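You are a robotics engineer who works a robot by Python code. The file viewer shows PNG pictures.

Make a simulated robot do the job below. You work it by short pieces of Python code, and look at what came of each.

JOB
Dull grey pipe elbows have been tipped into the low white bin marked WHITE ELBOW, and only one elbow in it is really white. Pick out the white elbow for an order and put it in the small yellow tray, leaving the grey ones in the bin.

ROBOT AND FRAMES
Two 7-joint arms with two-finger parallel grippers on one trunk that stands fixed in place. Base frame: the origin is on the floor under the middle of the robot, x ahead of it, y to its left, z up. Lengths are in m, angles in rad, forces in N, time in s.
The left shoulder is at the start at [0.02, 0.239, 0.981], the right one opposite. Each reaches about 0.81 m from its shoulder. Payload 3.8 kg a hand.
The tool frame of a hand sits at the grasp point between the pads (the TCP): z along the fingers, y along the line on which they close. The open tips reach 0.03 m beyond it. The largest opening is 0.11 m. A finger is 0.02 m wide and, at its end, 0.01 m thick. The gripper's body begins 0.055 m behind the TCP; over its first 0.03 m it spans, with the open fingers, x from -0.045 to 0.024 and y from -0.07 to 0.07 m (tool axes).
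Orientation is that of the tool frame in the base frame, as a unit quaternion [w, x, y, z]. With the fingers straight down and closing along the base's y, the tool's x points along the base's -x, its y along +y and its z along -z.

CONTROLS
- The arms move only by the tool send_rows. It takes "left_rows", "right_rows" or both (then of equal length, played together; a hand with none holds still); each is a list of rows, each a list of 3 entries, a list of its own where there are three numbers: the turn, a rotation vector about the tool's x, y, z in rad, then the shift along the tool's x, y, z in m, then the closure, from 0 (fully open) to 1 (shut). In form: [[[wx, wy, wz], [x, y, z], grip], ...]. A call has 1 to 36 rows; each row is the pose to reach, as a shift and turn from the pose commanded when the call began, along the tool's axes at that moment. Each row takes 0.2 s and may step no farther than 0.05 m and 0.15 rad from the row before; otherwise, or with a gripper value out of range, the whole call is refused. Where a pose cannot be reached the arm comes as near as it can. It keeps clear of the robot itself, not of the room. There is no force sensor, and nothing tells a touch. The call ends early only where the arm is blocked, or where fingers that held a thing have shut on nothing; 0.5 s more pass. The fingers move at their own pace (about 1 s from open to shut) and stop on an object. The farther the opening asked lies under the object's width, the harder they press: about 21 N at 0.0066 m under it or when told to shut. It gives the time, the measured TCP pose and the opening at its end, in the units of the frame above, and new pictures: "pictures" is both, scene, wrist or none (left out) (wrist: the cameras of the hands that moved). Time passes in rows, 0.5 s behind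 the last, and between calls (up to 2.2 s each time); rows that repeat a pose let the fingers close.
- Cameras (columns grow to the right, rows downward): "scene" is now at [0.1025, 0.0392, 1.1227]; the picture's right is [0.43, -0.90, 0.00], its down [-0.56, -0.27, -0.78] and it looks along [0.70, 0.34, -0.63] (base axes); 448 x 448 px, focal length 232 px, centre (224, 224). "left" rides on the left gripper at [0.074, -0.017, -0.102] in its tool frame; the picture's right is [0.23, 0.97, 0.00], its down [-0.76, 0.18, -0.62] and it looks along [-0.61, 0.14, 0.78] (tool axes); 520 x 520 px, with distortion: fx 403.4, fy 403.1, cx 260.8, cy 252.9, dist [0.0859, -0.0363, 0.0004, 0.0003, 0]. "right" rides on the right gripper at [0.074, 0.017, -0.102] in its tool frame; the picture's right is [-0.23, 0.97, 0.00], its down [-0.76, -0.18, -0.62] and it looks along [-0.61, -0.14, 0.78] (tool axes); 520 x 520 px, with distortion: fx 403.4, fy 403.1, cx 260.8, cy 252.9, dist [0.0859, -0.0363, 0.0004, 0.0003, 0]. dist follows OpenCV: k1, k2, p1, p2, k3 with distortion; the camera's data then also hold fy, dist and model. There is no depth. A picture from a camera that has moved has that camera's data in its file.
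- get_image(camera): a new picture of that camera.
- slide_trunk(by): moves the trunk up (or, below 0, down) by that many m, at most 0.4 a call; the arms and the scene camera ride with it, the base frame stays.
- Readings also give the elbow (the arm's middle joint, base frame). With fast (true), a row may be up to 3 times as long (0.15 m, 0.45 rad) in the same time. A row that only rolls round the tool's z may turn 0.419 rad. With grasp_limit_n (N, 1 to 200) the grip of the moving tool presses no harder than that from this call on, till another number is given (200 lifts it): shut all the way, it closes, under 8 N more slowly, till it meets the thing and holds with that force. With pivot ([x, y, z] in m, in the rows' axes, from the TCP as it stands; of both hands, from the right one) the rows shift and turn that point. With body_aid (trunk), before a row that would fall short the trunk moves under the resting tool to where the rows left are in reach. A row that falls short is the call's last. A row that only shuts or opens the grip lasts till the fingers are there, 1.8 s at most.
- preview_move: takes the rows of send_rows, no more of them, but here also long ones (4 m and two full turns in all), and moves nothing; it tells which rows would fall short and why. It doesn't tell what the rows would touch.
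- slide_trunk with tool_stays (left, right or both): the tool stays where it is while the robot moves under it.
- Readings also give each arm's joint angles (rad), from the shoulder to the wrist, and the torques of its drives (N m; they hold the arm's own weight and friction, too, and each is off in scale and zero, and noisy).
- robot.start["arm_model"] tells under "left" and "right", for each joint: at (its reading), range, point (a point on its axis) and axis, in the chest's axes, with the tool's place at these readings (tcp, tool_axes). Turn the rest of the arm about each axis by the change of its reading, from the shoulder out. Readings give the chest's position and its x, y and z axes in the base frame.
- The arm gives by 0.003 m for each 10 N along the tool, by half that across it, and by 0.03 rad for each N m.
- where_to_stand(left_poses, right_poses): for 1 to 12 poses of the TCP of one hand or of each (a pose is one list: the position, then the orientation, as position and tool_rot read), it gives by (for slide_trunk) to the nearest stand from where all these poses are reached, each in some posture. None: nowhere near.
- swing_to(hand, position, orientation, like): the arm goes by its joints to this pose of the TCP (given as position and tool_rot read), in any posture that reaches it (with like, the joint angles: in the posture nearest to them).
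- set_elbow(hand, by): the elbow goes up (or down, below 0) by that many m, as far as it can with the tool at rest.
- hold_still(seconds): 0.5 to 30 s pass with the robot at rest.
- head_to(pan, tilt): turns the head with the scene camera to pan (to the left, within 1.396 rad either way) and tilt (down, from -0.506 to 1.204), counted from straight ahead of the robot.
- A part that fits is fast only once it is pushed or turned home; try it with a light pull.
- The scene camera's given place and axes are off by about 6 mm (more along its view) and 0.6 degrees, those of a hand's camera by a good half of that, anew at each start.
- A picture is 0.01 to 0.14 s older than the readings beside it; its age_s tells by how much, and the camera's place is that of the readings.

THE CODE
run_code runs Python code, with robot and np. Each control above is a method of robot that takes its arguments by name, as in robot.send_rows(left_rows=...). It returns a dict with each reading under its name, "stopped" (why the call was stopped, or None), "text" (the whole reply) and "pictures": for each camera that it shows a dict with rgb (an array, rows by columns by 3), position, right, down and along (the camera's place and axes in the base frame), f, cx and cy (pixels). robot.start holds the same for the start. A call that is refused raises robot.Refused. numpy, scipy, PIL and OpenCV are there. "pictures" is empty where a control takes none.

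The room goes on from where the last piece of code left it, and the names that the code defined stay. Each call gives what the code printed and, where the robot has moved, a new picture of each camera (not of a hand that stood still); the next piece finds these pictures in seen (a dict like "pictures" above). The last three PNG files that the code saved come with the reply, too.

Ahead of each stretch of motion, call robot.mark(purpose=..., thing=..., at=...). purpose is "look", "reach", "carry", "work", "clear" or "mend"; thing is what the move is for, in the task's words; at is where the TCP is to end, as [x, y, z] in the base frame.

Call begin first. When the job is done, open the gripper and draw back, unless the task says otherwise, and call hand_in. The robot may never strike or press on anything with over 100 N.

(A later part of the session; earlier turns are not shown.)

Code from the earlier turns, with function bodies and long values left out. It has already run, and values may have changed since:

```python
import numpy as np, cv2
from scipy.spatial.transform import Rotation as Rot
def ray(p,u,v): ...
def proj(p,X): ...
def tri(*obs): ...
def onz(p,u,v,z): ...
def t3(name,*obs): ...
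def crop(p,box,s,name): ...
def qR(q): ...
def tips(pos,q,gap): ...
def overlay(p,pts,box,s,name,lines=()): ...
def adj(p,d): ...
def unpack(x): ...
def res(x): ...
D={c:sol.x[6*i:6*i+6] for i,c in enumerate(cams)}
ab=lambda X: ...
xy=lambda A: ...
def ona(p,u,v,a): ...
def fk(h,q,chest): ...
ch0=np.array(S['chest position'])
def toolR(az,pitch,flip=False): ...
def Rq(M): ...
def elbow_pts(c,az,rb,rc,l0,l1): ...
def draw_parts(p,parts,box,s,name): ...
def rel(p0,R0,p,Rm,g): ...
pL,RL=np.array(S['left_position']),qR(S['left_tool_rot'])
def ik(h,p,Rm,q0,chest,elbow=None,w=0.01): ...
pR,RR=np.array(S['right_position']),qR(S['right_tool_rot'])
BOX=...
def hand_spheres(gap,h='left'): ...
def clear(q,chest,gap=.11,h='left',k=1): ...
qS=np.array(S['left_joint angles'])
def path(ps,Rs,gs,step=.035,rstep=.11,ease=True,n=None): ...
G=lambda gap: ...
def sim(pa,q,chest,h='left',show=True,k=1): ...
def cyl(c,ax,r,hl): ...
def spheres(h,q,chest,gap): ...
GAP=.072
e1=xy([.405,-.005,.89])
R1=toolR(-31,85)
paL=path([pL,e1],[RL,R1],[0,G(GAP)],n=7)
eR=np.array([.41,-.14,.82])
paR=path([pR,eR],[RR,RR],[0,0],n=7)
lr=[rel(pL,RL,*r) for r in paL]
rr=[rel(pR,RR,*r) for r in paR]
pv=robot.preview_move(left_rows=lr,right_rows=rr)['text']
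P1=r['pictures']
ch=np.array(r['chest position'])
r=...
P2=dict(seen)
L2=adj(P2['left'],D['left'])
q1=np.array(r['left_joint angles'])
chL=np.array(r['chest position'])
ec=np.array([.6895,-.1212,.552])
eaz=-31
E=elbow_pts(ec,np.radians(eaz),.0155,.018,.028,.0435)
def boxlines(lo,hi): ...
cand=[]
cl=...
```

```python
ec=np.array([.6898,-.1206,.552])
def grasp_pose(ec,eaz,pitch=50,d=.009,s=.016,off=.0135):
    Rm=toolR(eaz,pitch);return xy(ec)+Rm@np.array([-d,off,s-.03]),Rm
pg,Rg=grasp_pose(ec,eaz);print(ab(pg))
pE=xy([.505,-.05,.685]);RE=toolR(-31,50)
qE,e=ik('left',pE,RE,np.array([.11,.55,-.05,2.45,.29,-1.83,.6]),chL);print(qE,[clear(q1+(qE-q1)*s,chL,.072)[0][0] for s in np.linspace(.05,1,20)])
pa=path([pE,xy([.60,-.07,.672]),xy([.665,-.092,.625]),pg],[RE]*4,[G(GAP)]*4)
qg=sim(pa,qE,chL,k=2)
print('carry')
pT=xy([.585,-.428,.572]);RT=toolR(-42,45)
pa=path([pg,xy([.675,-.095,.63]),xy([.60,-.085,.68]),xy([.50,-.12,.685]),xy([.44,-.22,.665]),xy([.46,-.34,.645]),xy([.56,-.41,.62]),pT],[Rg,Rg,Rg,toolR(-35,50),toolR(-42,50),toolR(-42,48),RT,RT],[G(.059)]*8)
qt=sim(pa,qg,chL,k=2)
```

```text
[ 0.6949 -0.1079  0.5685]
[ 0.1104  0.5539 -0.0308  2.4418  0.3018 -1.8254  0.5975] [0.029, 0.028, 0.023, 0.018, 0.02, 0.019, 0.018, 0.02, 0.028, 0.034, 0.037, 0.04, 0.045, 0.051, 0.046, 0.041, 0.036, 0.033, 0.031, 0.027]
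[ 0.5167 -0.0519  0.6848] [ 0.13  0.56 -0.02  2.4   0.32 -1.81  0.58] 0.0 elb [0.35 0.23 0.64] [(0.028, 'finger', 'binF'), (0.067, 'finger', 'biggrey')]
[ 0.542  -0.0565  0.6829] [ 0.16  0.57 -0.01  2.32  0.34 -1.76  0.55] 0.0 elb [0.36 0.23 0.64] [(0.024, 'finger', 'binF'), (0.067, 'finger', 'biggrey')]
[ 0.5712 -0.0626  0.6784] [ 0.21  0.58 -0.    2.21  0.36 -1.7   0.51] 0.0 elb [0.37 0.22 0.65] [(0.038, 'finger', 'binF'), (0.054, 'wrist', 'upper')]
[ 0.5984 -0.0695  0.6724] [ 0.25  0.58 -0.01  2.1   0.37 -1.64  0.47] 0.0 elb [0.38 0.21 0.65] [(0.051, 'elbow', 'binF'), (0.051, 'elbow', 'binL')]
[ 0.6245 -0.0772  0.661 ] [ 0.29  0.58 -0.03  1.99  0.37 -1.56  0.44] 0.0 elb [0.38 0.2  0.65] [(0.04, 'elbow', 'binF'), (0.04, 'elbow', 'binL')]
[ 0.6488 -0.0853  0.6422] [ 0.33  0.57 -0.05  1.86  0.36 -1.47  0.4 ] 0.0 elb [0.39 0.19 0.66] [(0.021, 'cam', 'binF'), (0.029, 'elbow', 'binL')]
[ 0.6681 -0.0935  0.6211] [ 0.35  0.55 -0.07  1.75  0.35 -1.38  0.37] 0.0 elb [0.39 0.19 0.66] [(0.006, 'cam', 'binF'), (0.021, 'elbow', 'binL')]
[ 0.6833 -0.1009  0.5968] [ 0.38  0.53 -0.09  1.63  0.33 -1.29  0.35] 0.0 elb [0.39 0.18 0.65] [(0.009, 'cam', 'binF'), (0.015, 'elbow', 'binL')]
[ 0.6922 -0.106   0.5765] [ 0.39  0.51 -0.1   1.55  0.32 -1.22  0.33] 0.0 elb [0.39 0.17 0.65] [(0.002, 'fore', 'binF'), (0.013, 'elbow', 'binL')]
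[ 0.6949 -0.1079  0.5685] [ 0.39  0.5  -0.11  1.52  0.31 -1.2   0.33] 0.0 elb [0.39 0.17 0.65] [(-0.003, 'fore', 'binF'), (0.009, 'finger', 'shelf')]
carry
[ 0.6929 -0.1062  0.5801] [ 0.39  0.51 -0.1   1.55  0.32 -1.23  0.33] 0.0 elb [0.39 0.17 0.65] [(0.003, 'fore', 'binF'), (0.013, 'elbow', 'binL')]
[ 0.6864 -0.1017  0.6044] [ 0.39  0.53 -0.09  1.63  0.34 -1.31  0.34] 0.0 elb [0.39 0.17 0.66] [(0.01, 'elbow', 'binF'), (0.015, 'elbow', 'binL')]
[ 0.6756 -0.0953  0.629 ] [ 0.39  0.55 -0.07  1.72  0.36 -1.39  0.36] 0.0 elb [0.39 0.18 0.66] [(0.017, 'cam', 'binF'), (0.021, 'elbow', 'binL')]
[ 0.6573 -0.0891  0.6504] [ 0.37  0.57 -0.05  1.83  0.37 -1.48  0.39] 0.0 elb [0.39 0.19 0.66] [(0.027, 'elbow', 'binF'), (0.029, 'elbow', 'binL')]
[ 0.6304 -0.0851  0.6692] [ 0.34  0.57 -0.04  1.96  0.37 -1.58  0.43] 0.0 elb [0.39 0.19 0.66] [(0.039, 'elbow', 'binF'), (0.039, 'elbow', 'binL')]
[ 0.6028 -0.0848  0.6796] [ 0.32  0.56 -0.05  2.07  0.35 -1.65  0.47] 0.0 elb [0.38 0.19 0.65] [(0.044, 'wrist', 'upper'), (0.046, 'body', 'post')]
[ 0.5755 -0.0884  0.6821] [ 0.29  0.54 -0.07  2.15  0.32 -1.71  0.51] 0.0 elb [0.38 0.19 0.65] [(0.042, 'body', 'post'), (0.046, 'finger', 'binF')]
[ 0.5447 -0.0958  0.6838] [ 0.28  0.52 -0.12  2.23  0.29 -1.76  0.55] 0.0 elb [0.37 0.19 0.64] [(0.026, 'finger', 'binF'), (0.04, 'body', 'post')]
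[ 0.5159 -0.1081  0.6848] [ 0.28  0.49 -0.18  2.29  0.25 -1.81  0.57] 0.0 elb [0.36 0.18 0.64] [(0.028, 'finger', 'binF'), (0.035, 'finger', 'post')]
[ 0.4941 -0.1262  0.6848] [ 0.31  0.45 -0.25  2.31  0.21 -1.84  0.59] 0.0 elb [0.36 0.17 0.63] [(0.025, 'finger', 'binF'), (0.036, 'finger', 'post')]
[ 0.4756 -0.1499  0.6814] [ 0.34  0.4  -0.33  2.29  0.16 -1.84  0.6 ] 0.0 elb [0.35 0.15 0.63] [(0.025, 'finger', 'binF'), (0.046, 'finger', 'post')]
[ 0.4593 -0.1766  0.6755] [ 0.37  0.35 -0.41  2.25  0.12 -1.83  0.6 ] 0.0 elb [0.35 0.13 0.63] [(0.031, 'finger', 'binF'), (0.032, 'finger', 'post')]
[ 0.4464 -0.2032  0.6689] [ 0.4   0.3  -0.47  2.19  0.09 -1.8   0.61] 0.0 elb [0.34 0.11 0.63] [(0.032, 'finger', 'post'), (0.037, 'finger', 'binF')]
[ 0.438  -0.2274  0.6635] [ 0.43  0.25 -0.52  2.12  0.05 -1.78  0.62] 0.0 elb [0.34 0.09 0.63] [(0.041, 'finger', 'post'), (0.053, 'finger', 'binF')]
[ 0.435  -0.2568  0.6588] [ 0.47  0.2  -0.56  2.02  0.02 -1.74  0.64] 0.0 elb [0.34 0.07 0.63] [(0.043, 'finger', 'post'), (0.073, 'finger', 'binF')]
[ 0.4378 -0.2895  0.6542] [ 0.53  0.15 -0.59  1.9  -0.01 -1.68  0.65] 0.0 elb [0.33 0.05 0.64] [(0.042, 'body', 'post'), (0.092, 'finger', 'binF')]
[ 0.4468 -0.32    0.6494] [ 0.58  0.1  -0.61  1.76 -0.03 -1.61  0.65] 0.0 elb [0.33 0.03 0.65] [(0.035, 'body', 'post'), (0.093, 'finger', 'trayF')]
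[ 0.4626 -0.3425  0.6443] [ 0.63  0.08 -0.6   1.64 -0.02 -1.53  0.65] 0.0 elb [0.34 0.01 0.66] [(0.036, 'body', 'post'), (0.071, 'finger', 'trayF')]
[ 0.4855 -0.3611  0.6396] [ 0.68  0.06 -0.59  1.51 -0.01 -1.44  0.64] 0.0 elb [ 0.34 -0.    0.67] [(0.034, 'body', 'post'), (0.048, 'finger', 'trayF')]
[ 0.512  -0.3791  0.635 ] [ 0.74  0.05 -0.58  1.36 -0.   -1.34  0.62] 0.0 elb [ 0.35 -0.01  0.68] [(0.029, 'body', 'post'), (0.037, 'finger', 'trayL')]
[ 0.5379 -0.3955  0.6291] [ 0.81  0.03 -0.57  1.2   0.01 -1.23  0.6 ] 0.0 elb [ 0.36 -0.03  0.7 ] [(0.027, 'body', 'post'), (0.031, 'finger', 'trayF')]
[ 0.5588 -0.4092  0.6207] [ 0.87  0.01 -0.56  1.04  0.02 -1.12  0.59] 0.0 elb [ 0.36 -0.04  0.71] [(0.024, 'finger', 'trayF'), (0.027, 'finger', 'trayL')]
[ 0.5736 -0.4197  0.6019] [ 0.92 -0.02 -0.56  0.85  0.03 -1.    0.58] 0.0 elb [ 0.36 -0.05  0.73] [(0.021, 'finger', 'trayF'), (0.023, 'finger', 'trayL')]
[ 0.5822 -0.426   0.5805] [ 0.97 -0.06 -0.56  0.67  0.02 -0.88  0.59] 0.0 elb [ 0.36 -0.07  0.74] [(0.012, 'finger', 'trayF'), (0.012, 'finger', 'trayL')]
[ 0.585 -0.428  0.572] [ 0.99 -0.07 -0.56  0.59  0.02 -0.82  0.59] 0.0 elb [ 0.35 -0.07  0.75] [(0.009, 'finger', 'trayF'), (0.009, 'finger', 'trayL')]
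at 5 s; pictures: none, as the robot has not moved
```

```python
pg,Rg=grasp_pose(ec,eaz,55,s=.015);print(ab(pg))
for q2 in (.95,1.1):
  pE=xy([.505,-.05,.685]);RE=toolR(-31,52)
  qE,e=ik('left',pE,RE,np.array([.2,q2,-.3,2.43,.55,-1.65,q2]),chL);print(qE,[clear(q1+(qE-q1)*s,chL,.072)[0][0] for s in np.linspace(.05,1,20)])
  pa=path([pE,xy([.60,-.07,.675]),xy([.675,-.097,.63]),pg],[RE,RE,Rg,Rg],[G(GAP)]*4)
  qg=sim(pa,qE,chL,k=3)
  print('carry')
  pa=path([pg,xy([.68,-.095,.635]),xy([.60,-.08,.68]),xy([.50,-.11,.69]),xy([.43,-.22,.67]),xy([.455,-.345,.645]),xy([.56,-.415,.62]),pT],[Rg,Rg,toolR(-31,52),toolR(-35,50),toolR(-42,50),toolR(-42,48),RT,RT],[G(.059)]*8,step=.06)
  qt=sim(pa,qg,chL,k=3)
```

```text
]
[ 0.6944 -0.1073  0.5788] [ 0.53  0.73 -0.43  1.49  0.54 -1.21  0.54] 0.0 elb [0.43 0.2  0.7 ] [(0.014, 'elbow', 'binF'), (0.015, 'elbow', 'binL'), (0.015, 'finger', 'binR')]
[ 0.6957 -0.1084  0.5694] [ 0.53  0.72 -0.43  1.47  0.53 -1.18  0.53] 0.0 elb [0.43 0.19 0.7 ] [(0.009, 'finger', 'shelf'), (0.01, 'elbow', 'binF'), (0.011, 'body', 'binR')]
carry
[ 0.6933 -0.1062  0.5899] [ 0.54  0.74 -0.42  1.52  0.55 -1.24  0.54] 0.0 elb [0.44 0.2  0.71] [(0.02, 'elbow', 'binF'), (0.021, 'elbow', 'binL'), (0.021, 'finger', 'binB')]
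[ 0.683  -0.0974  0.6284] [ 0.54  0.8  -0.39  1.64  0.59 -1.34  0.57] 0.0 elb [0.44 0.21 0.72] [(0.031, 'finger', 'binB'), (0.031, 'finger', 'binR'), (0.032, 'cam', 'binF')]
[ 0.6516 -0.0851  0.6602] [ 0.48  0.86 -0.34  1.84  0.61 -1.44  0.65] 0.0 elb [0.44 0.23 0.72] [(0.044, 'finger', 'binR'), (0.049, 'cam', 'binF'), (0.053, 'wrist', 'upper')]
[ 0.6016 -0.0799  0.6797] [ 0.4   0.89 -0.32  2.06  0.58 -1.53  0.78] 0.0 elb [0.43 0.25 0.72] [(0.035, 'wrist', 'upper'), (0.049, 'body', 'post'), (0.057, 'finger', 'binR')]
[ 0.5516 -0.086   0.6867] [ 0.37  0.87 -0.34  2.23  0.52 -1.62  0.87] 0.0 elb [0.43 0.25 0.71] [(0.031, 'finger', 'binF'), (0.046, 'body', 'post'), (0.057, 'finger', 'binR')]
[ 0.5043 -0.1062  0.69  ] [ 0.4   0.8  -0.43  2.33  0.45 -1.72  0.91] 0.0 elb [0.42 0.23 0.7 ] [(0.031, 'finger', 'binF'), (0.042, 'finger', 'post'), (0.051, 'finger', 'binR')]
[ 0.4716 -0.1441  0.6865] [ 0.48  0.67 -0.56  2.32  0.36 -1.78  0.92] 0.0 elb [0.42 0.19 0.68] [(0.031, 'finger', 'binF'), (0.05, 'finger', 'post'), (0.056, 'finger', 'binR')]
[ 0.4437 -0.1892  0.6772] [ 0.55  0.55 -0.68  2.24  0.29 -1.79  0.91] 0.0 elb [0.41 0.14 0.67] [(0.037, 'finger', 'post'), (0.043, 'finger', 'binF'), (0.043, 'finger', 'binR')]
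[ 0.4274 -0.2302  0.6678] [ 0.6   0.44 -0.76  2.14  0.22 -1.78  0.91] 0.0 elb [0.4  0.11 0.67] [(0.051, 'finger', 'post'), (0.057, 'elbowcyl', 'binF'), (0.057, 'elbowcyl', 'binL')]
[ 0.4279 -0.282   0.6583] [ 0.67  0.33 -0.82  1.95  0.17 -1.7   0.91] 0.0 elb [0.39 0.06 0.67] [(0.051, 'body', 'post'), (0.064, 'elbowcyl', 'binF'), (0.079, 'elbowcyl', 'binL')]
[ 0.4455 -0.3328  0.6483] [ 0.75  0.23 -0.84  1.71  0.15 -1.58  0.89] 0.0 elb [0.38 0.03 0.68] [(0.041, 'body', 'post'), (0.075, 'elbowcyl', 'binF'), (0.086, 'finger', 'trayF')]
[ 0.4806 -0.3662  0.6395] [ 0.81  0.19 -0.83  1.5   0.15 -1.43  0.85] 0.0 elb [0.39 0.01 0.7 ] [(0.041, 'body', 'post'), (0.048, 'finger', 'trayF'), (0.048, 'finger', 'trayL')]
[ 0.5264 -0.3957  0.6316] [ 0.9   0.14 -0.82  1.24  0.17 -1.25  0.79] 0.0 elb [ 0.39 -0.01  0.72] [(0.032, 'body', 'post'), (0.033, 'finger', 'trayL'), (0.035, 'finger', 'trayF')]
[ 0.5629 -0.4167  0.6177] [ 0.97  0.08 -0.81  0.96  0.19 -1.07  0.74] 0.0 elb [ 0.38 -0.04  0.74] [(0.023, 'finger', 'trayF'), (0.025, 'fore', 'post'), (0.029, 'finger', 'trayL')]
[ 0.58   -0.4257  0.5867] [ 1.01  0.02 -0.81  0.72  0.2  -0.9   0.71] 0.0 elb [ 0.37 -0.06  0.75] [(0.012, 'finger', 'trayR'), (0.014, 'finger', 'trayF'), (0.016, 'finger', 'trayL')]
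[ 0.585 -0.428  0.572] [ 1.03 -0.02 -0.82  0.59  0.2  -0.81  0.7 ] 0.0 elb [ 0.37 -0.07  0.76] [(0.009, 'finger', 'trayF'), (0.009, 'finger', 'trayL'), (0.01, 'finger', 'trayR')]
[ 0.2644  1.0204 -0.355   2.4279  0.561  -1.6417  1.0622] [0.031, 0.03, 0.028, 0.023, 0.023, 0.022, 0.02, 0.018, 0.017, 0.017, 0.02, 0.027, 0.036, 0.047, 0.047, 0.041, 0.037, 0.032, 0.029, 0.026]
[ 0.5168 -0.0518  0.6848] [ 0.27  1.02 -0.35  2.39  0.57 -1.62  1.04] 0.0 elb [0.43 0.29 0.74] [(0.028, 'finger', 'binF'), (0.067, 'finger', 'biggrey'), (0.08, 'finger', 'binR')]
[ 0.5426 -0.0564  0.6833] [ 0.3   1.02 -0.34  2.3   0.6  -1.57  0.98] 0.0 elb [0.43 0.29 0.74] [(0.024, 'finger', 'binF'), (0.066, 'finger', 'biggrey'), (0.069, 'wrist', 'upper')]
[ 0.5728 -0.0628  0.6797] [ 0.35  1.01 -0.35  2.19  0.61 -1.51  0.91] 0.0 elb [0.43 0.28 0.74] [(0.039, 'finger', 'binF'), (0.047, 'wrist', 'upper'), (0.065, 'finger', 'biggrey')]
[ 0.6011 -0.0703  0.6748] [ 0.4   0.98 -0.37  2.08  0.62 -1.46  0.84] 0.0 elb [0.44 0.27 0.74] [(0.039, 'wrist', 'upper'), (0.057, 'finger', 'binF'), (0.058, 'finger', 'binR')]
[ 0.6301 -0.0796  0.6647] [ 0.46  0.94 -0.4   1.94  0.62 -1.42  0.76] 0.0 elb [0.44 0.25 0.74] [(0.046, 'finger', 'binR'), (0.049, 'wrist', 'upper'), (0.052, 'cam', 'binF')]
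[ 0.6574 -0.0894  0.648 ] [ 0.52  0.89 -0.43  1.79  0.63 -1.38  0.68] 0.0 elb [0.45 0.23 0.73] [(0.033, 'finger', 'binR'), (0.038, 'cam', 'binF'), (0.053, 'finger', 'binB')]
[ 0.6763 -0.0976  0.6281] [ 0.55  0.84 -0.46  1.67  0.62 -1.32  0.63] 0.0 elb [0.45 0.22 0.73] [(0.025, 'finger', 'binR'), (0.028, 'cam', 'binF'), (0.034, 'finger', 'binB')]
[ 0.6885 -0.1038  0.6021] [ 0.56  0.8  -0.48  1.57  0.59 -1.25  0.6 ] 0.0 elb [0.44 0.21 0.72] [(0.019, 'finger', 'binR'), (0.02, 'cam', 'binF'), (0.022, 'finger', 'binB')]
[ 0.6944 -0.1073  0.5788] [ 0.56  0.77 -0.5   1.49  0.57 -1.18  0.58] 0.0 elb [0.44 0.2  0.71] [(0.015, 'finger', 'binR'), (0.016, 'finger', 'binB'), (0.018, 'finger', 'shelf')]
[ 0.6957 -0.1084  0.5694] [ 0.55  0.76 -0.5   1.47  0.56 -1.16  0.58] 0.0 elb [0.44 0.2  0.71] [(0.009, 'finger', 'shelf'), (0.011, 'body', 'binR'), (0.015, 'elbow', 'binF')]
carry
[ 0.6933 -0.1062  0.5899] [ 0.56  0.78 -0.49  1.52  0.58 -1.21  0.58] 0.0 elb [0.44 0.2  0.72] [(0.021, 'finger', 'binB'), (0.022, 'cam', 'binF'), (0.022, 'finger', 'binR')]
[ 0.683  -0.0974  0.6284] [ 0.57  0.84 -0.46  1.64  0.62 -1.31  0.61] 0.0 elb [0.45 0.22 0.73] [(0.031, 'finger', 'binB'), (0.031, 'finger', 'binR'), (0.032, 'cam', 'binF')]
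[ 0.6516 -0.0851  0.6602] [ 0.51  0.91 -0.42  1.84  0.64 -1.4   0.7 ] 0.0 elb [0.45 0.24 0.74] [(0.044, 'finger', 'binR'), (0.049, 'cam', 'binF'), (0.053, 'wrist', 'upper')]
[ 0.6016 -0.0799  0.6797] [ 0.44  0.95 -0.39  2.06  0.61 -1.49  0.83] 0.0 elb [0.44 0.26 0.74] [(0.034, 'wrist', 'upper'), (0.049, 'body', 'post'), (0.057, 'finger', 'binR')]
[ 0.5516 -0.086   0.6867] [ 0.41  0.93 -0.41  2.23  0.55 -1.58  0.93] 0.0 elb [0.44 0.26 0.73] [(0.031, 'finger', 'binF'), (0.046, 'body', 'post'), (0.057, 'finger', 'binR')]
[ 0.5043 -0.1062  0.69  ] [ 0.44  0.85 -0.5   2.33  0.48 -1.69  0.97] 0.0 elb [0.43 0.23 0.71] [(0.031, 'finger', 'binF'), (0.042, 'finger', 'post'), (0.051, 'finger', 'binR')]
[ 0.4716 -0.1441  0.6865] [ 0.52  0.72 -0.61  2.32  0.4  -1.76  0.97] 0.0 elb [0.43 0.19 0.7 ] [(0.031, 'finger', 'binF'), (0.05, 'finger', 'post'), (0.056, 'finger', 'binR')]
[ 0.4437 -0.1892  0.6772] [ 0.59  0.59 -0.73  2.24  0.32 -1.78  0.96] 0.0 elb [0.42 0.15 0.68] [(0.037, 'finger', 'post'), (0.043, 'finger', 'binF'), (0.043, 'finger', 'binR')]
[ 0.4274 -0.2302  0.6678] [ 0.64  0.47 -0.81  2.14  0.26 -1.76  0.96] 0.0 elb [0.41 0.11 0.68] [(0.051, 'finger', 'post'), (0.06, 'elbowcyl', 'binF'), (0.061, 'elbowcyl', 'binL')]
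[ 0.4279 -0.282   0.6583] [ 0.7   0.35 -0.86  1.95  0.21 -1.69  0.95] 0.0 elb [0.4  0.07 0.68] [(0.051, 'body', 'post'), (0.066, 'elbowcyl', 'binF'), (0.081, 'elbowcyl', 'binL')]
[ 0.4455 -0.3328  0.6483] [ 0.78  0.26 -0.88  1.71  0.18 -1.57  0.93] 0.0 elb [0.39 0.03 0.69] [(0.041, 'body', 'post'), (0.078, 'elbowcyl', 'binF'), (0.086, 'finger', 'trayF')]
[ 0.4806 -0.3662  0.6395] [ 0.84  0.21 -0.88  1.5   0.19 -1.42  0.88] 0.0 elb [0.39 0.01 0.7 ] [(0.041, 'body', 'post'), (0.048, 'finger', 'trayF'), (0.048, 'finger', 'trayL')]
[ 0.5264 -0.3957  0.6316] [ 0.92  0.16 -0.87  1.24  0.2  -1.24  0.82] 0.0 elb [ 0.39 -0.01  0.72] [(0.032, 'body', 'post'), (0.033, 'finger', 'trayL'), (0.035, 'finger', 'trayF')]
[ 0.5629 -0.4167  0.6177] [ 0.99  0.1  -0.86  0.96  0.22 -1.06  0.76] 0.0 elb [ 0.39 -0.04  0.74] [(0.023, 'finger', 'trayF'), (0.024, 'fore', 'post'), (0.029, 'finger', 'trayL')]
[ 0.58   -0.4257  0.5867] [ 1.03  0.03 -0.86  0.72  0.23 -0.89  0.73] 0.0 elb [ 0.38 -0.06  0.75] [(0.012, 'finger', 'trayR'), (0.014, 'finger', 'trayF'), (0.016, 'finger', 'trayL')]
[ 0.585 -0.428  0.572] [ 1.05 -0.01 -0.86  0.59  0.23 -0.81  0.72] 0.0 elb [ 0.37 -0.07  0.76] [(0.009, 'finger', 'trayF'), (0.009, 'finger', 'trayL'), (0.01, 'finger', 'trayR')]
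at 5 s; pictures: none, as the robot has not moved
```

```python
qE,e=ik('left',pE,RE,np.array([.32,1.1,-.44,2.43,.6,-1.58,1.15]),chL);cl=[clear(q1+(qE-q1)*s,chL,.072)[0][0] for s in np.linspace(.05,1,20)];print(qE,cl)
assert min(cl)>.012
robot.mark(purpose='reach',thing='white elbow',at=list(map(float,pE)))
r=robot.swing_to(hand='left',position=list(map(float,pE)),orientation=Rq(RE),like=list(map(float,qE)));print(r['text'])
```

```text
[ 0.3309  1.0967 -0.4522  2.428   0.5891 -1.5937  1.1364] [0.031, 0.031, 0.029, 0.024, 0.023, 0.023, 0.021, 0.019, 0.018, 0.017, 0.018, 0.022, 0.029, 0.038, 0.046, 0.041, 0.036, 0.032, 0.029, 0.026]
time_s: 7.5
left_position: [0.3925, 0.3214, 0.6854]
left_tool_rot: [0.323, -0.114, 0.939, 0.039]
left_finger_gap: 0.0713
left_joint angles: [0.319, 1.084, -0.435, 2.426, 0.588, -1.599, 1.122]
left_joint torques: [7.38, 8.08, 5.41, 2.91, -0.51, 0.29, 0.08]
left_elbow: [0.0955, 0.5156, 0.7604]
right_position: [0.4105, -0.1389, 0.7443]
right_tool_rot: [0.0, -0.001, 1.0, 0.001]
right_finger_gap: 0.1102
right_joint angles: [1.491, 0.651, -1.379, 1.925, -1.583, 1.726, -1.874]
right_joint torques: [14.28, 0.64, 6.97, 0.46, 0.06, 0.06, 0.11]
right_elbow: [0.2912, -0.4112, 0.8852]
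trunk travel left (down, up): [-0.001, 0.569]
chest position: [0.0004, 0.0, 0.9041]
chest axes: [[1.0, 0.0, 0.0001], [0.0, 1.0, 0.0], [-0.0001, 0.0, 1.0]]
head pan, tilt: [1.051, 0.6]
at 8 s; pictures: scene, left
```

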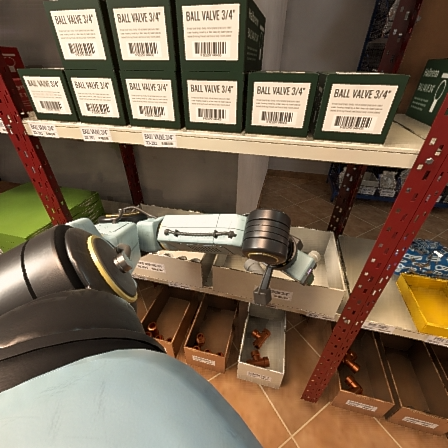

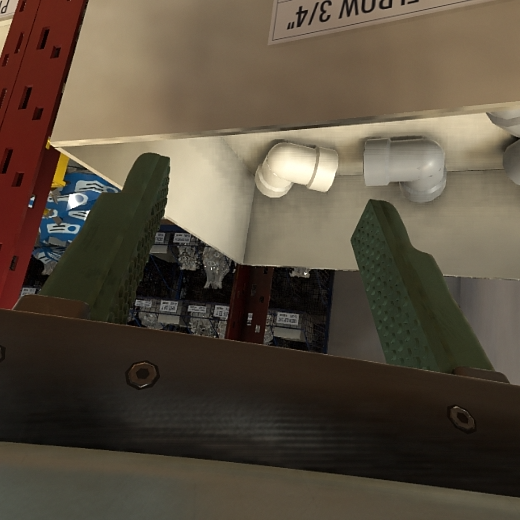

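```python
L3=adj(seen['left'],D['left'])
E=elbow_pts(ec,np.radians(eaz),.0155,.018,.028,.0435)
def fingers(p,Rm,gap):
    out=[]
    for sy in(-1,1):
        out.append(np.array([p+Rm@[x,sy*(gap/2+t),z] for x in(-.01,.01) for t in(0,.01) for z in(.005,.03)]))
        out.append(np.array([p+Rm@[x,sy*(gap/2+t),z] for x in(-.01,.01) for t in(0,.015) for z in(.005,-.04)]))
    return out
draw_parts(L3,E+fingers(pg,Rg,GAP),(200,90,460,290),6,'a.png')
overlay(L3,[],(0,0,520,400),3,'b.png',boxlines([.521,-.18,.53],[.762,.139,.629])+boxlines([.525,-.175,.534],[.757,.135,.5341]))
q3=np.array(r['left_joint angles'])
pH=xy([.678,-.099,.622])
pa=path([pE,xy([.60,-.07,.675]),pH],[RE,RE,Rg],[G(GAP)]*3)
sim(pa,q3,chL,k=3)
print(robot.preview_move(left_rows=[rel(pE,RE,*x) for x in pa]+[rel(pE,RE,pg,Rg,G(GAP))])['text'])
```

```text
[ 0.5172 -0.0519  0.6848] [ 0.33  1.09 -0.43  2.39  0.6  -1.58  1.1 ] 0.0 elb [0.44 0.3  0.76] [(0.028, 'finger', 'binF'), (0.067, 'finger', 'biggrey'), (0.08, 'finger', 'binR')]
[ 0.5438 -0.0565  0.6832] [ 0.35  1.08 -0.42  2.3   0.62 -1.52  1.04] 0.0 elb [0.44 0.29 0.76] [(0.024, 'finger', 'binF'), (0.066, 'finger', 'biggrey'), (0.069, 'wrist', 'upper')]
[ 0.5745 -0.0631  0.6795] [ 0.4   1.06 -0.43  2.18  0.64 -1.47  0.96] 0.0 elb [0.44 0.29 0.76] [(0.04, 'finger', 'binF'), (0.047, 'wrist', 'upper'), (0.065, 'finger', 'biggrey')]
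[ 0.603  -0.0709  0.6744] [ 0.44  1.03 -0.45  2.07  0.64 -1.42  0.89] 0.0 elb [0.44 0.27 0.76] [(0.039, 'wrist', 'upper'), (0.058, 'body', 'post'), (0.058, 'finger', 'binF')]
[ 0.6296 -0.0795  0.6632] [ 0.49  0.99 -0.47  1.94  0.64 -1.38  0.82] 0.0 elb [0.45 0.26 0.75] [(0.045, 'finger', 'binR'), (0.05, 'cam', 'binF'), (0.05, 'wrist', 'upper')]
[ 0.6548 -0.0888  0.6448] [ 0.54  0.93 -0.5   1.8   0.64 -1.33  0.74] 0.0 elb [0.45 0.24 0.74] [(0.033, 'cam', 'binF'), (0.033, 'finger', 'binR'), (0.055, 'finger', 'binB')]
[ 0.6719 -0.0961  0.6285] [ 0.57  0.89 -0.52  1.69  0.64 -1.29  0.69] 0.0 elb [0.45 0.23 0.74] [(0.025, 'cam', 'binF'), (0.026, 'finger', 'binR'), (0.039, 'finger', 'binB')]
[ 0.678 -0.099  0.622] [ 0.58  0.87 -0.53  1.65  0.64 -1.28  0.67] 0.0 elb [0.45 0.22 0.74] [(0.023, 'finger', 'binR'), (0.024, 'cam', 'binF'), (0.033, 'finger', 'binB')]
every row is in reach
at 8 s; pictures: scene, a.png, b.png
```

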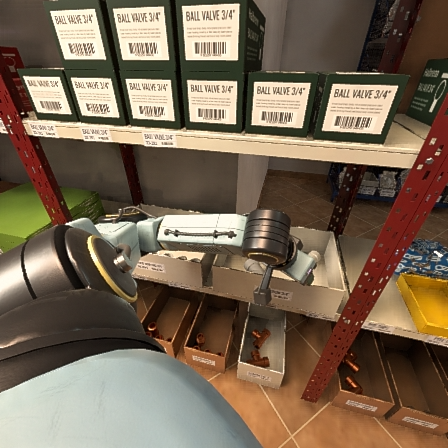

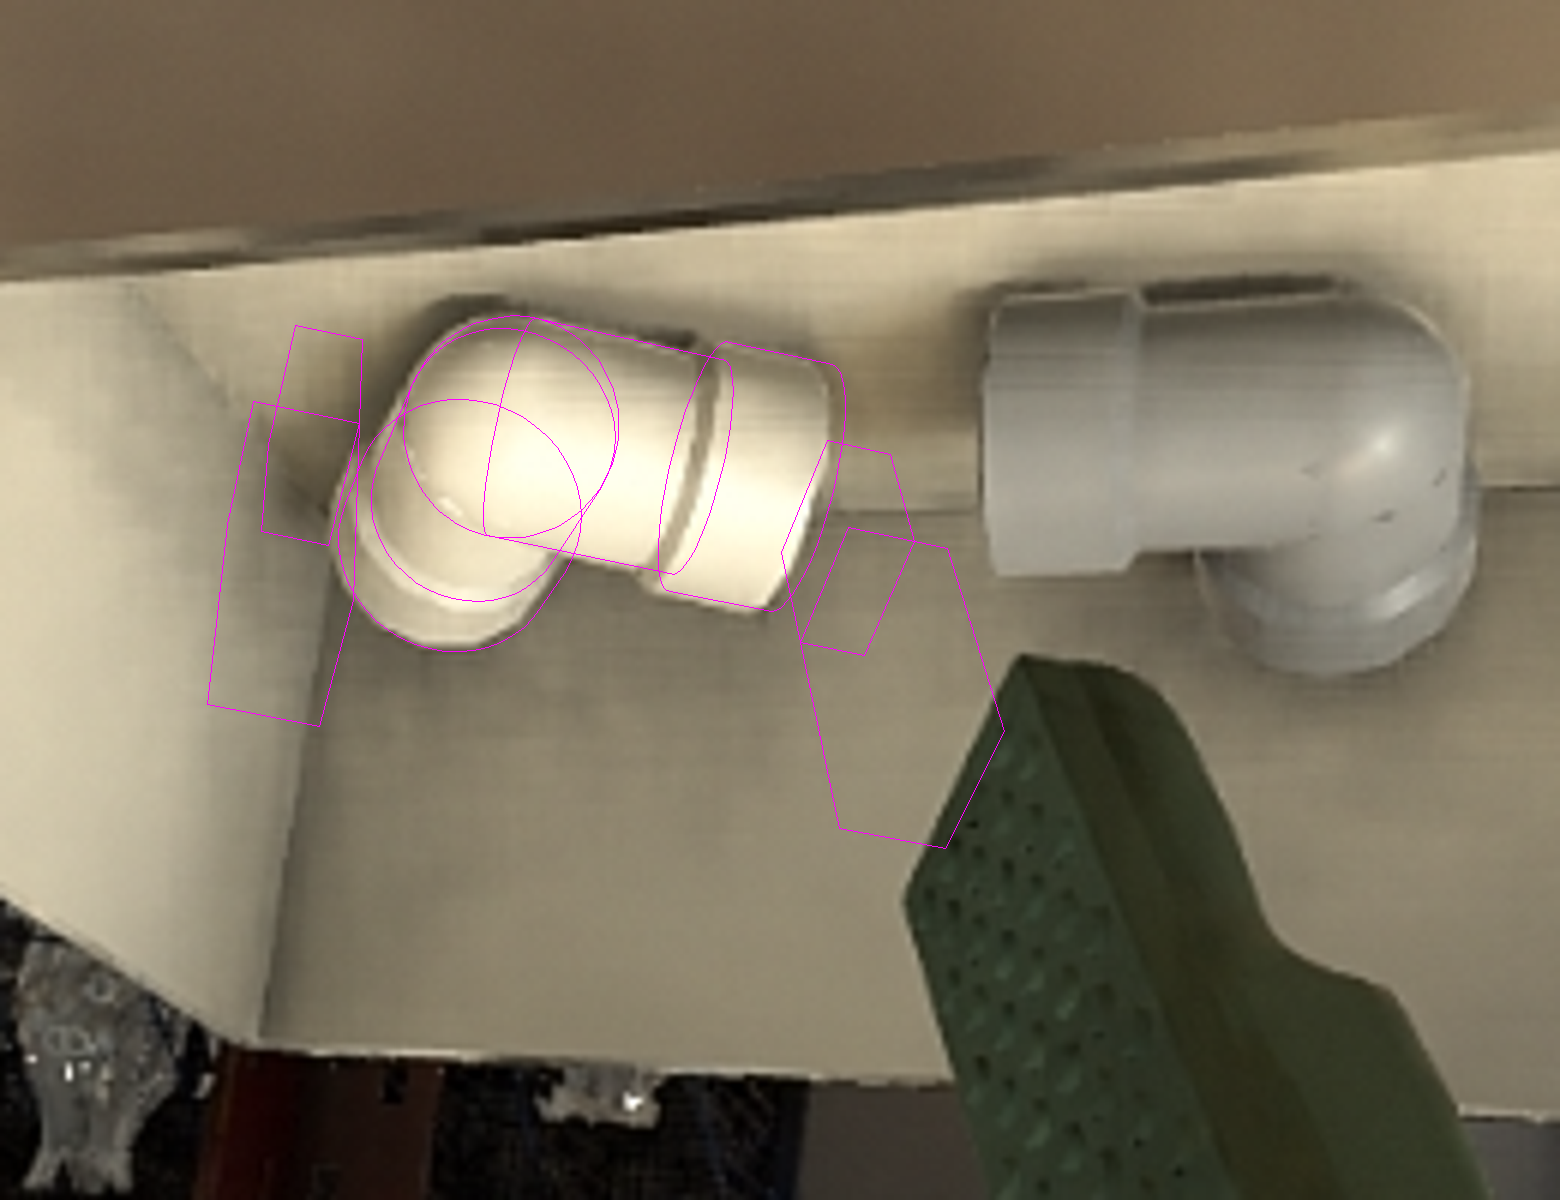

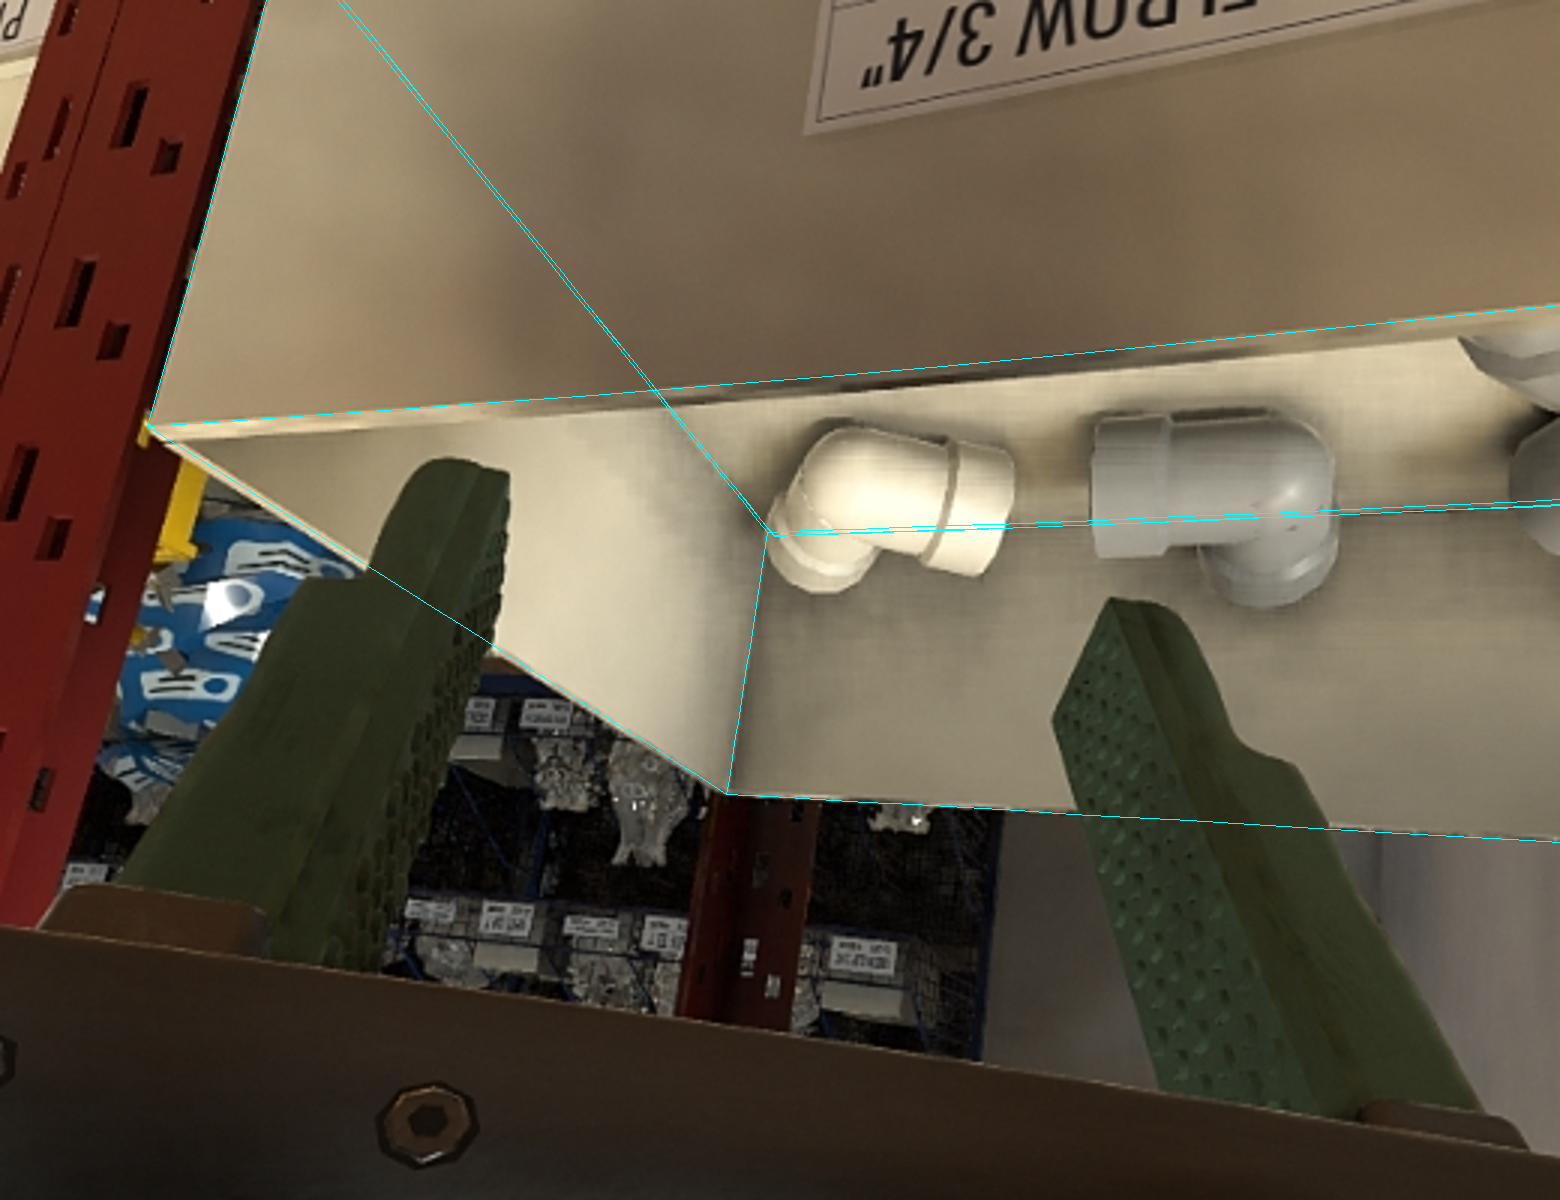

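```python
ec=np.array([.6893,-.1213,.552]);pg,Rg=grasp_pose(ec,eaz,55,s=.015)
cur=[pE,RE]
def go(pa,purpose,thing,**kw):
    rows=[rel(cur[0],cur[1],*x) for x in pa]
    robot.mark(purpose=purpose,thing=thing,at=list(map(float,pa[-1][0])))
    r=robot.send_rows(left_rows=rows,**kw)
    cur[0],cur[1]=pa[-1][0],pa[-1][1]
    q=np.array(r['left_joint angles'])
    print('stopped',r['stopped'],'t',r['time_s'],'pos',ab(r['left_position']),'err',ab(np.array(r['left_position'])-cur[0]),Rot.from_matrix(cur[1].T@qR(r['left_tool_rot'])).as_rotvec(),'gap',r['left_finger_gap'])
    print('q',q,'tq',r['left_joint torques'],'elbow',ab(r['left_elbow']),'chest',r['chest position'],clear(q,np.array(r['chest position']),r['left_finger_gap'],k=4))
    return r
r=go(pa,'reach','white elbow')
```

```text
stopped None t 9.6 pos [ 0.6774 -0.0987  0.6226] err [-0.0006  0.0003  0.0006] [ 0.0027 -0.0008  0.0039] gap 0.0713
q [ 0.583  0.866 -0.525  1.648  0.635 -1.279  0.658] tq [12.1, 7.89, 6.07, 4.22, -0.4, 0.43, 0.16] elbow [0.4499 0.2221 0.7343] chest [0.0004, 0.0, 0.9041] [(0.023, 'finger', 'binR'), (0.024, 'cam', 'binF'), (0.033, 'finger', 'binB'), (0.05, 'elbow', 'binL')]
at 10 s; pictures: scene, left
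```

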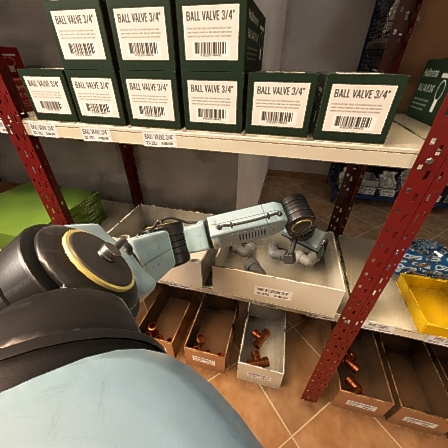

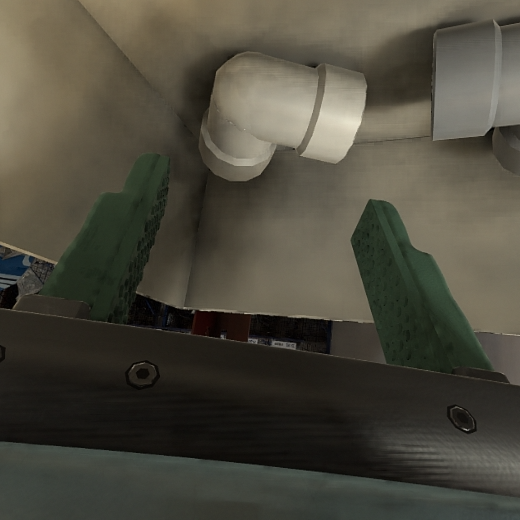

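```python
L4=adj(seen['left'],D['left'])
E=elbow_pts(ec,np.radians(eaz),.0155,.018,.028,.0435)
draw_parts(L4,E+fingers(pg,Rg,GAP)+fingers(np.array(r['left_position']),qR(r['left_tool_rot']),.0713),(80,0,520,300),4,'a.png')
pa=path([pH,pg+[0,0,.025]+xy([-.005,.003,0]),pg],[Rg]*3,[G(GAP)]*3,step=.022)
sim(pa,np.array(r['left_joint angles']),chL,k=4)
```

```text
[ 0.6811 -0.1008  0.6165] [ 0.58  0.86 -0.53  1.63  0.63 -1.26  0.65] 0.0 elb [0.45 0.22 0.73] [(0.022, 'cam', 'binF'), (0.022, 'finger', 'binR'), (0.029, 'finger', 'binB'), (0.047, 'elbow', 'binL')]
[ 0.6871 -0.1043  0.6036] [ 0.59  0.83 -0.54  1.57  0.62 -1.23  0.64] 0.0 elb [0.45 0.21 0.73] [(0.018, 'finger', 'binR'), (0.02, 'cam', 'binF'), (0.023, 'finger', 'binB'), (0.039, 'elbow', 'binL')]
[ 0.6921 -0.1072  0.587 ] [ 0.59  0.81 -0.55  1.52  0.6  -1.19  0.62] 0.0 elb [0.45 0.21 0.72] [(0.015, 'finger', 'binR'), (0.018, 'finger', 'binB'), (0.021, 'cam', 'binF'), (0.027, 'finger', 'shelf')]
[ 0.6946 -0.1087  0.5743] [ 0.58  0.79 -0.56  1.48  0.59 -1.15  0.62] 0.0 elb [0.44 0.2  0.72] [(0.014, 'finger', 'binR'), (0.014, 'finger', 'shelf'), (0.016, 'finger', 'binB'), (0.023, 'cam', 'binF')]
[ 0.6952 -0.1091  0.5694] [ 0.58  0.79 -0.56  1.47  0.58 -1.14  0.61] 0.0 elb [0.44 0.2  0.72] [(0.009, 'finger', 'shelf'), (0.011, 'body', 'binR'), (0.015, 'finger', 'binB'), (0.021, 'elbow', 'binF')]
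at 10 s; pictures: a.png
```

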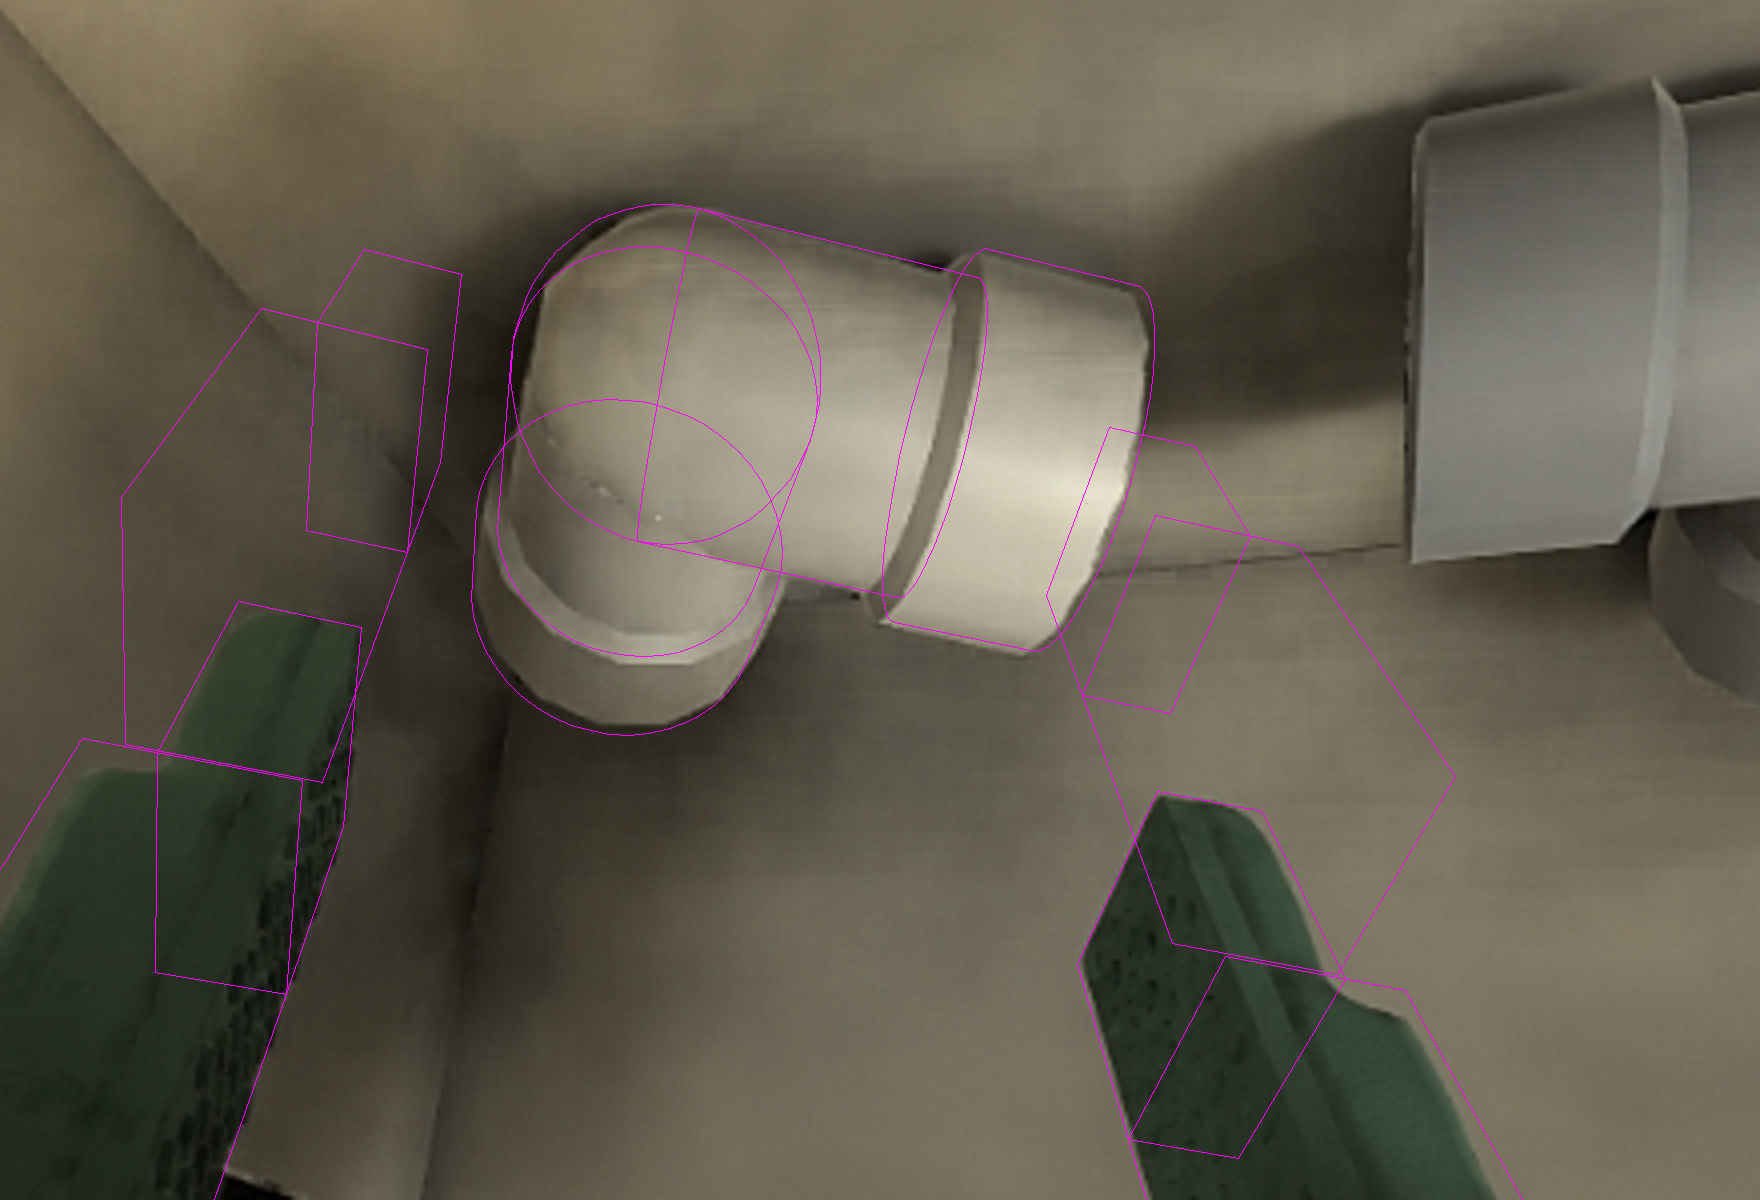

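```python
eaz=-30.5
pg,Rg=grasp_pose(ec,eaz,55,d=.009,s=.0155)
pa=path([pH,pg+[0,0,.025]+xy([-.005,.003,0]),pg],[cur[1],Rg,Rg],[G(GAP)]*3,step=.022)
pa.append((pg,Rg,1.0))
r=go(pa,'reach','white elbow')
```

```text
stopped None t 11.8 pos [ 0.695  -0.1084  0.5696] err [-0.0003  0.0008  0.0006] [ 0.0017 -0.0035  0.0043] gap 0.0603
q [ 0.578  0.782 -0.559  1.466  0.574 -1.143  0.616] tq [13.25, 7.1, 5.44, 4.31, -0.28, 0.4, 0.08] elbow [0.4434 0.1984 0.7156] chest [0.0005, 0.0, 0.9041] [(0.009, 'finger', 'shelf'), (0.01, 'body', 'binR'), (0.018, 'finger', 'binB'), (0.02, 'elbow', 'binF')]
at 12 s; pictures: scene, left
```

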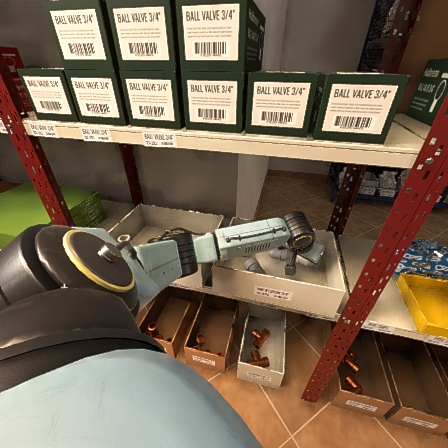

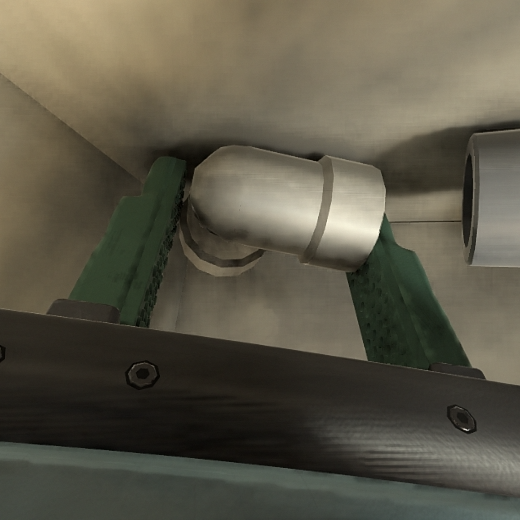

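```python
L5=adj(seen['left'],D['left']);r5=r
Lb=dict(L5);Lb['rgb']=(255*(L5['rgb']/255.)**.65).astype(np.uint8)
draw_parts(Lb,elbow_pts(ec,np.radians(eaz),.0155,.018,.028,.0435),(110,110,450,330),5,'a.png')
pF=xy([.53,-.398,.632]);RF=toolR(-42,47)
paC=path([pg,xy([.683,-.099,.635]),xy([.60,-.08,.688]),xy([.495,-.11,.695]),xy([.425,-.21,.68]),xy([.445,-.335,.655]),pF],[Rg,Rg,toolR(-31,51),toolR(-35,49),toolR(-42,49),toolR(-42,48),RF],[1]*7,step=.038)
Eh=(np.vstack(elbow_pts(ec,np.radians(eaz),.018,.018,.028,.0435))-pg)@Rg
def eclear(p,Rm,k=2):
    P=ab(p+Eh@Rm.T);out=[]
    for b,(lo,hi) in BOX.items():
        e=np.maximum(np.array(lo)-P,P-np.array(hi));out.append((round(float((np.linalg.norm(np.maximum(e,0),axis=1)+np.minimum(e.max(1),0)).min()),3),b))
    return sorted(out)[:k]
q=np.array(r['left_joint angles'])
for p,Rm,g in paC:
    q,e=ik('left',p,Rm,q,chL);print(ab(p),np.round(q,2),clear(q,chL,.06,k=2),eclear(p,Rm))
print(robot.preview_move(left_rows=[rel(*cur,*x) for x in paC]+[rel(*cur,pT,RT,1)])['text'])
```

```text
[ 0.6946 -0.1085  0.5821] [ 0.59  0.8  -0.55  1.5   0.59 -1.18  0.62] [(0.018, 'body', 'binR'), (0.019, 'finger', 'binB')] [(0.017, 'binR'), (0.017, 'shelf')]
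[ 0.6905 -0.1051  0.6092] [ 0.6   0.83 -0.53  1.57  0.62 -1.24  0.63] [(0.023, 'finger', 'binB'), (0.023, 'finger', 'binR')] [(0.02, 'binR'), (0.025, 'binB')]
[ 0.6827 -0.0988  0.6358] [ 0.61  0.87 -0.51  1.65  0.65 -1.31  0.65] [(0.029, 'finger', 'binR'), (0.031, 'finger', 'binB')] [(0.027, 'binR'), (0.033, 'binB')]
[ 0.6642 -0.091   0.6578] [ 0.58  0.92 -0.49  1.77  0.66 -1.37  0.71] [(0.038, 'finger', 'binR'), (0.048, 'cam', 'binF')] [(0.035, 'binR'), (0.052, 'binB')]
[ 0.6344 -0.0837  0.6765] [ 0.53  0.97 -0.46  1.93  0.65 -1.42  0.79] [(0.037, 'wrist', 'upper'), (0.052, 'finger', 'binR')] [(0.049, 'binR'), (0.074, 'biggrey')]
[ 0.6037 -0.08    0.6874] [ 0.48  1.   -0.44  2.07  0.63 -1.47  0.87] [(0.028, 'wrist', 'upper'), (0.05, 'body', 'post')] [(0.057, 'binR'), (0.066, 'binF')]
[ 0.5743 -0.0815  0.6909] [ 0.45  1.   -0.45  2.17  0.6  -1.51  0.94] [(0.044, 'wrist', 'upper'), (0.049, 'body', 'post')] [(0.044, 'binF'), (0.058, 'binR')]
[ 0.5407 -0.0873  0.6933] [ 0.44  0.97 -0.47  2.27  0.55 -1.58  0.99] [(0.034, 'finger', 'binF'), (0.05, 'body', 'post')] [(0.03, 'binF'), (0.051, 'post')]
[ 0.5096 -0.0992  0.6948] [ 0.46  0.92 -0.53  2.34  0.5  -1.65  1.02] [(0.037, 'finger', 'binF'), (0.045, 'finger', 'post')] [(0.03, 'binF'), (0.039, 'post')]
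[ 0.4867 -0.1187  0.6947] [ 0.51  0.84 -0.59  2.36  0.45 -1.72  1.03] [(0.036, 'finger', 'binF'), (0.046, 'finger', 'post')] [(0.027, 'post'), (0.032, 'binF')]
[ 0.4657 -0.144   0.6921] [ 0.56  0.75 -0.67  2.34  0.4  -1.76  1.02] [(0.039, 'finger', 'binF'), (0.056, 'finger', 'post')] [(0.028, 'post'), (0.039, 'binF')]
[ 0.4463 -0.1717  0.6876] [ 0.6   0.66 -0.74  2.31  0.36 -1.78  1.01] [(0.045, 'finger', 'post'), (0.048, 'finger', 'binF')] [(0.041, 'post'), (0.051, 'binF')]
[ 0.4307 -0.1983  0.6824] [ 0.64  0.58 -0.8   2.25  0.31 -1.79  1.01] [(0.047, 'finger', 'post'), (0.056, 'finger', 'binF')] [(0.057, 'post'), (0.062, 'binF')]
[ 0.4209 -0.223   0.6775] [ 0.67  0.5  -0.84  2.19  0.27 -1.79  1.01] [(0.057, 'finger', 'post'), (0.066, 'elbowcyl', 'binF')] [(0.067, 'post'), (0.076, 'binF')]
[ 0.4184 -0.2552  0.6717] [ 0.71  0.43 -0.88  2.08  0.24 -1.76  1.01] [(0.06, 'finger', 'post'), (0.069, 'elbowcyl', 'binF')] [(0.071, 'post'), (0.095, 'binF')]
[ 0.4231 -0.2904  0.6653] [ 0.75  0.35 -0.91  1.94  0.22 -1.7   0.99] [(0.057, 'body', 'post'), (0.074, 'elbowcyl', 'binF')] [(0.071, 'post'), (0.108, 'trayF')]
[ 0.4349 -0.3215  0.6587] [ 0.79  0.29 -0.92  1.79  0.21 -1.62  0.97] [(0.047, 'body', 'post'), (0.081, 'elbowcyl', 'binF')] [(0.078, 'post'), (0.087, 'trayF')]
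[ 0.4535 -0.3434  0.6523] [ 0.83  0.26 -0.92  1.66  0.21 -1.54  0.95] [(0.042, 'body', 'post'), (0.081, 'finger', 'trayF')] [(0.069, 'trayF'), (0.069, 'trayL')]
[ 0.475  -0.3634  0.6457] [ 0.86  0.23 -0.91  1.53  0.22 -1.45  0.92] [(0.043, 'body', 'post'), (0.056, 'finger', 'trayF')] [(0.052, 'trayF'), (0.054, 'trayL')]
[ 0.5    -0.3822  0.6389] [ 0.9   0.2  -0.91  1.37  0.23 -1.35  0.88] [(0.04, 'body', 'post'), (0.04, 'finger', 'trayF')] [(0.035, 'trayF'), (0.035, 'trayL')]
[ 0.5212 -0.3941  0.6339] [ 0.94  0.18 -0.9   1.25  0.25 -1.27  0.84] [(0.034, 'body', 'post'), (0.035, 'finger', 'trayL')] [(0.029, 'trayF'), (0.029, 'trayL')]
[ 0.53  -0.398  0.632] [ 0.95  0.17 -0.9   1.2   0.25 -1.24  0.83] [(0.033, 'body', 'post'), (0.033, 'finger', 'trayL')] [(0.027, 'trayF'), (0.027, 'trayL')]
every row is in reach
at 12 s; pictures: scene, a.png
```

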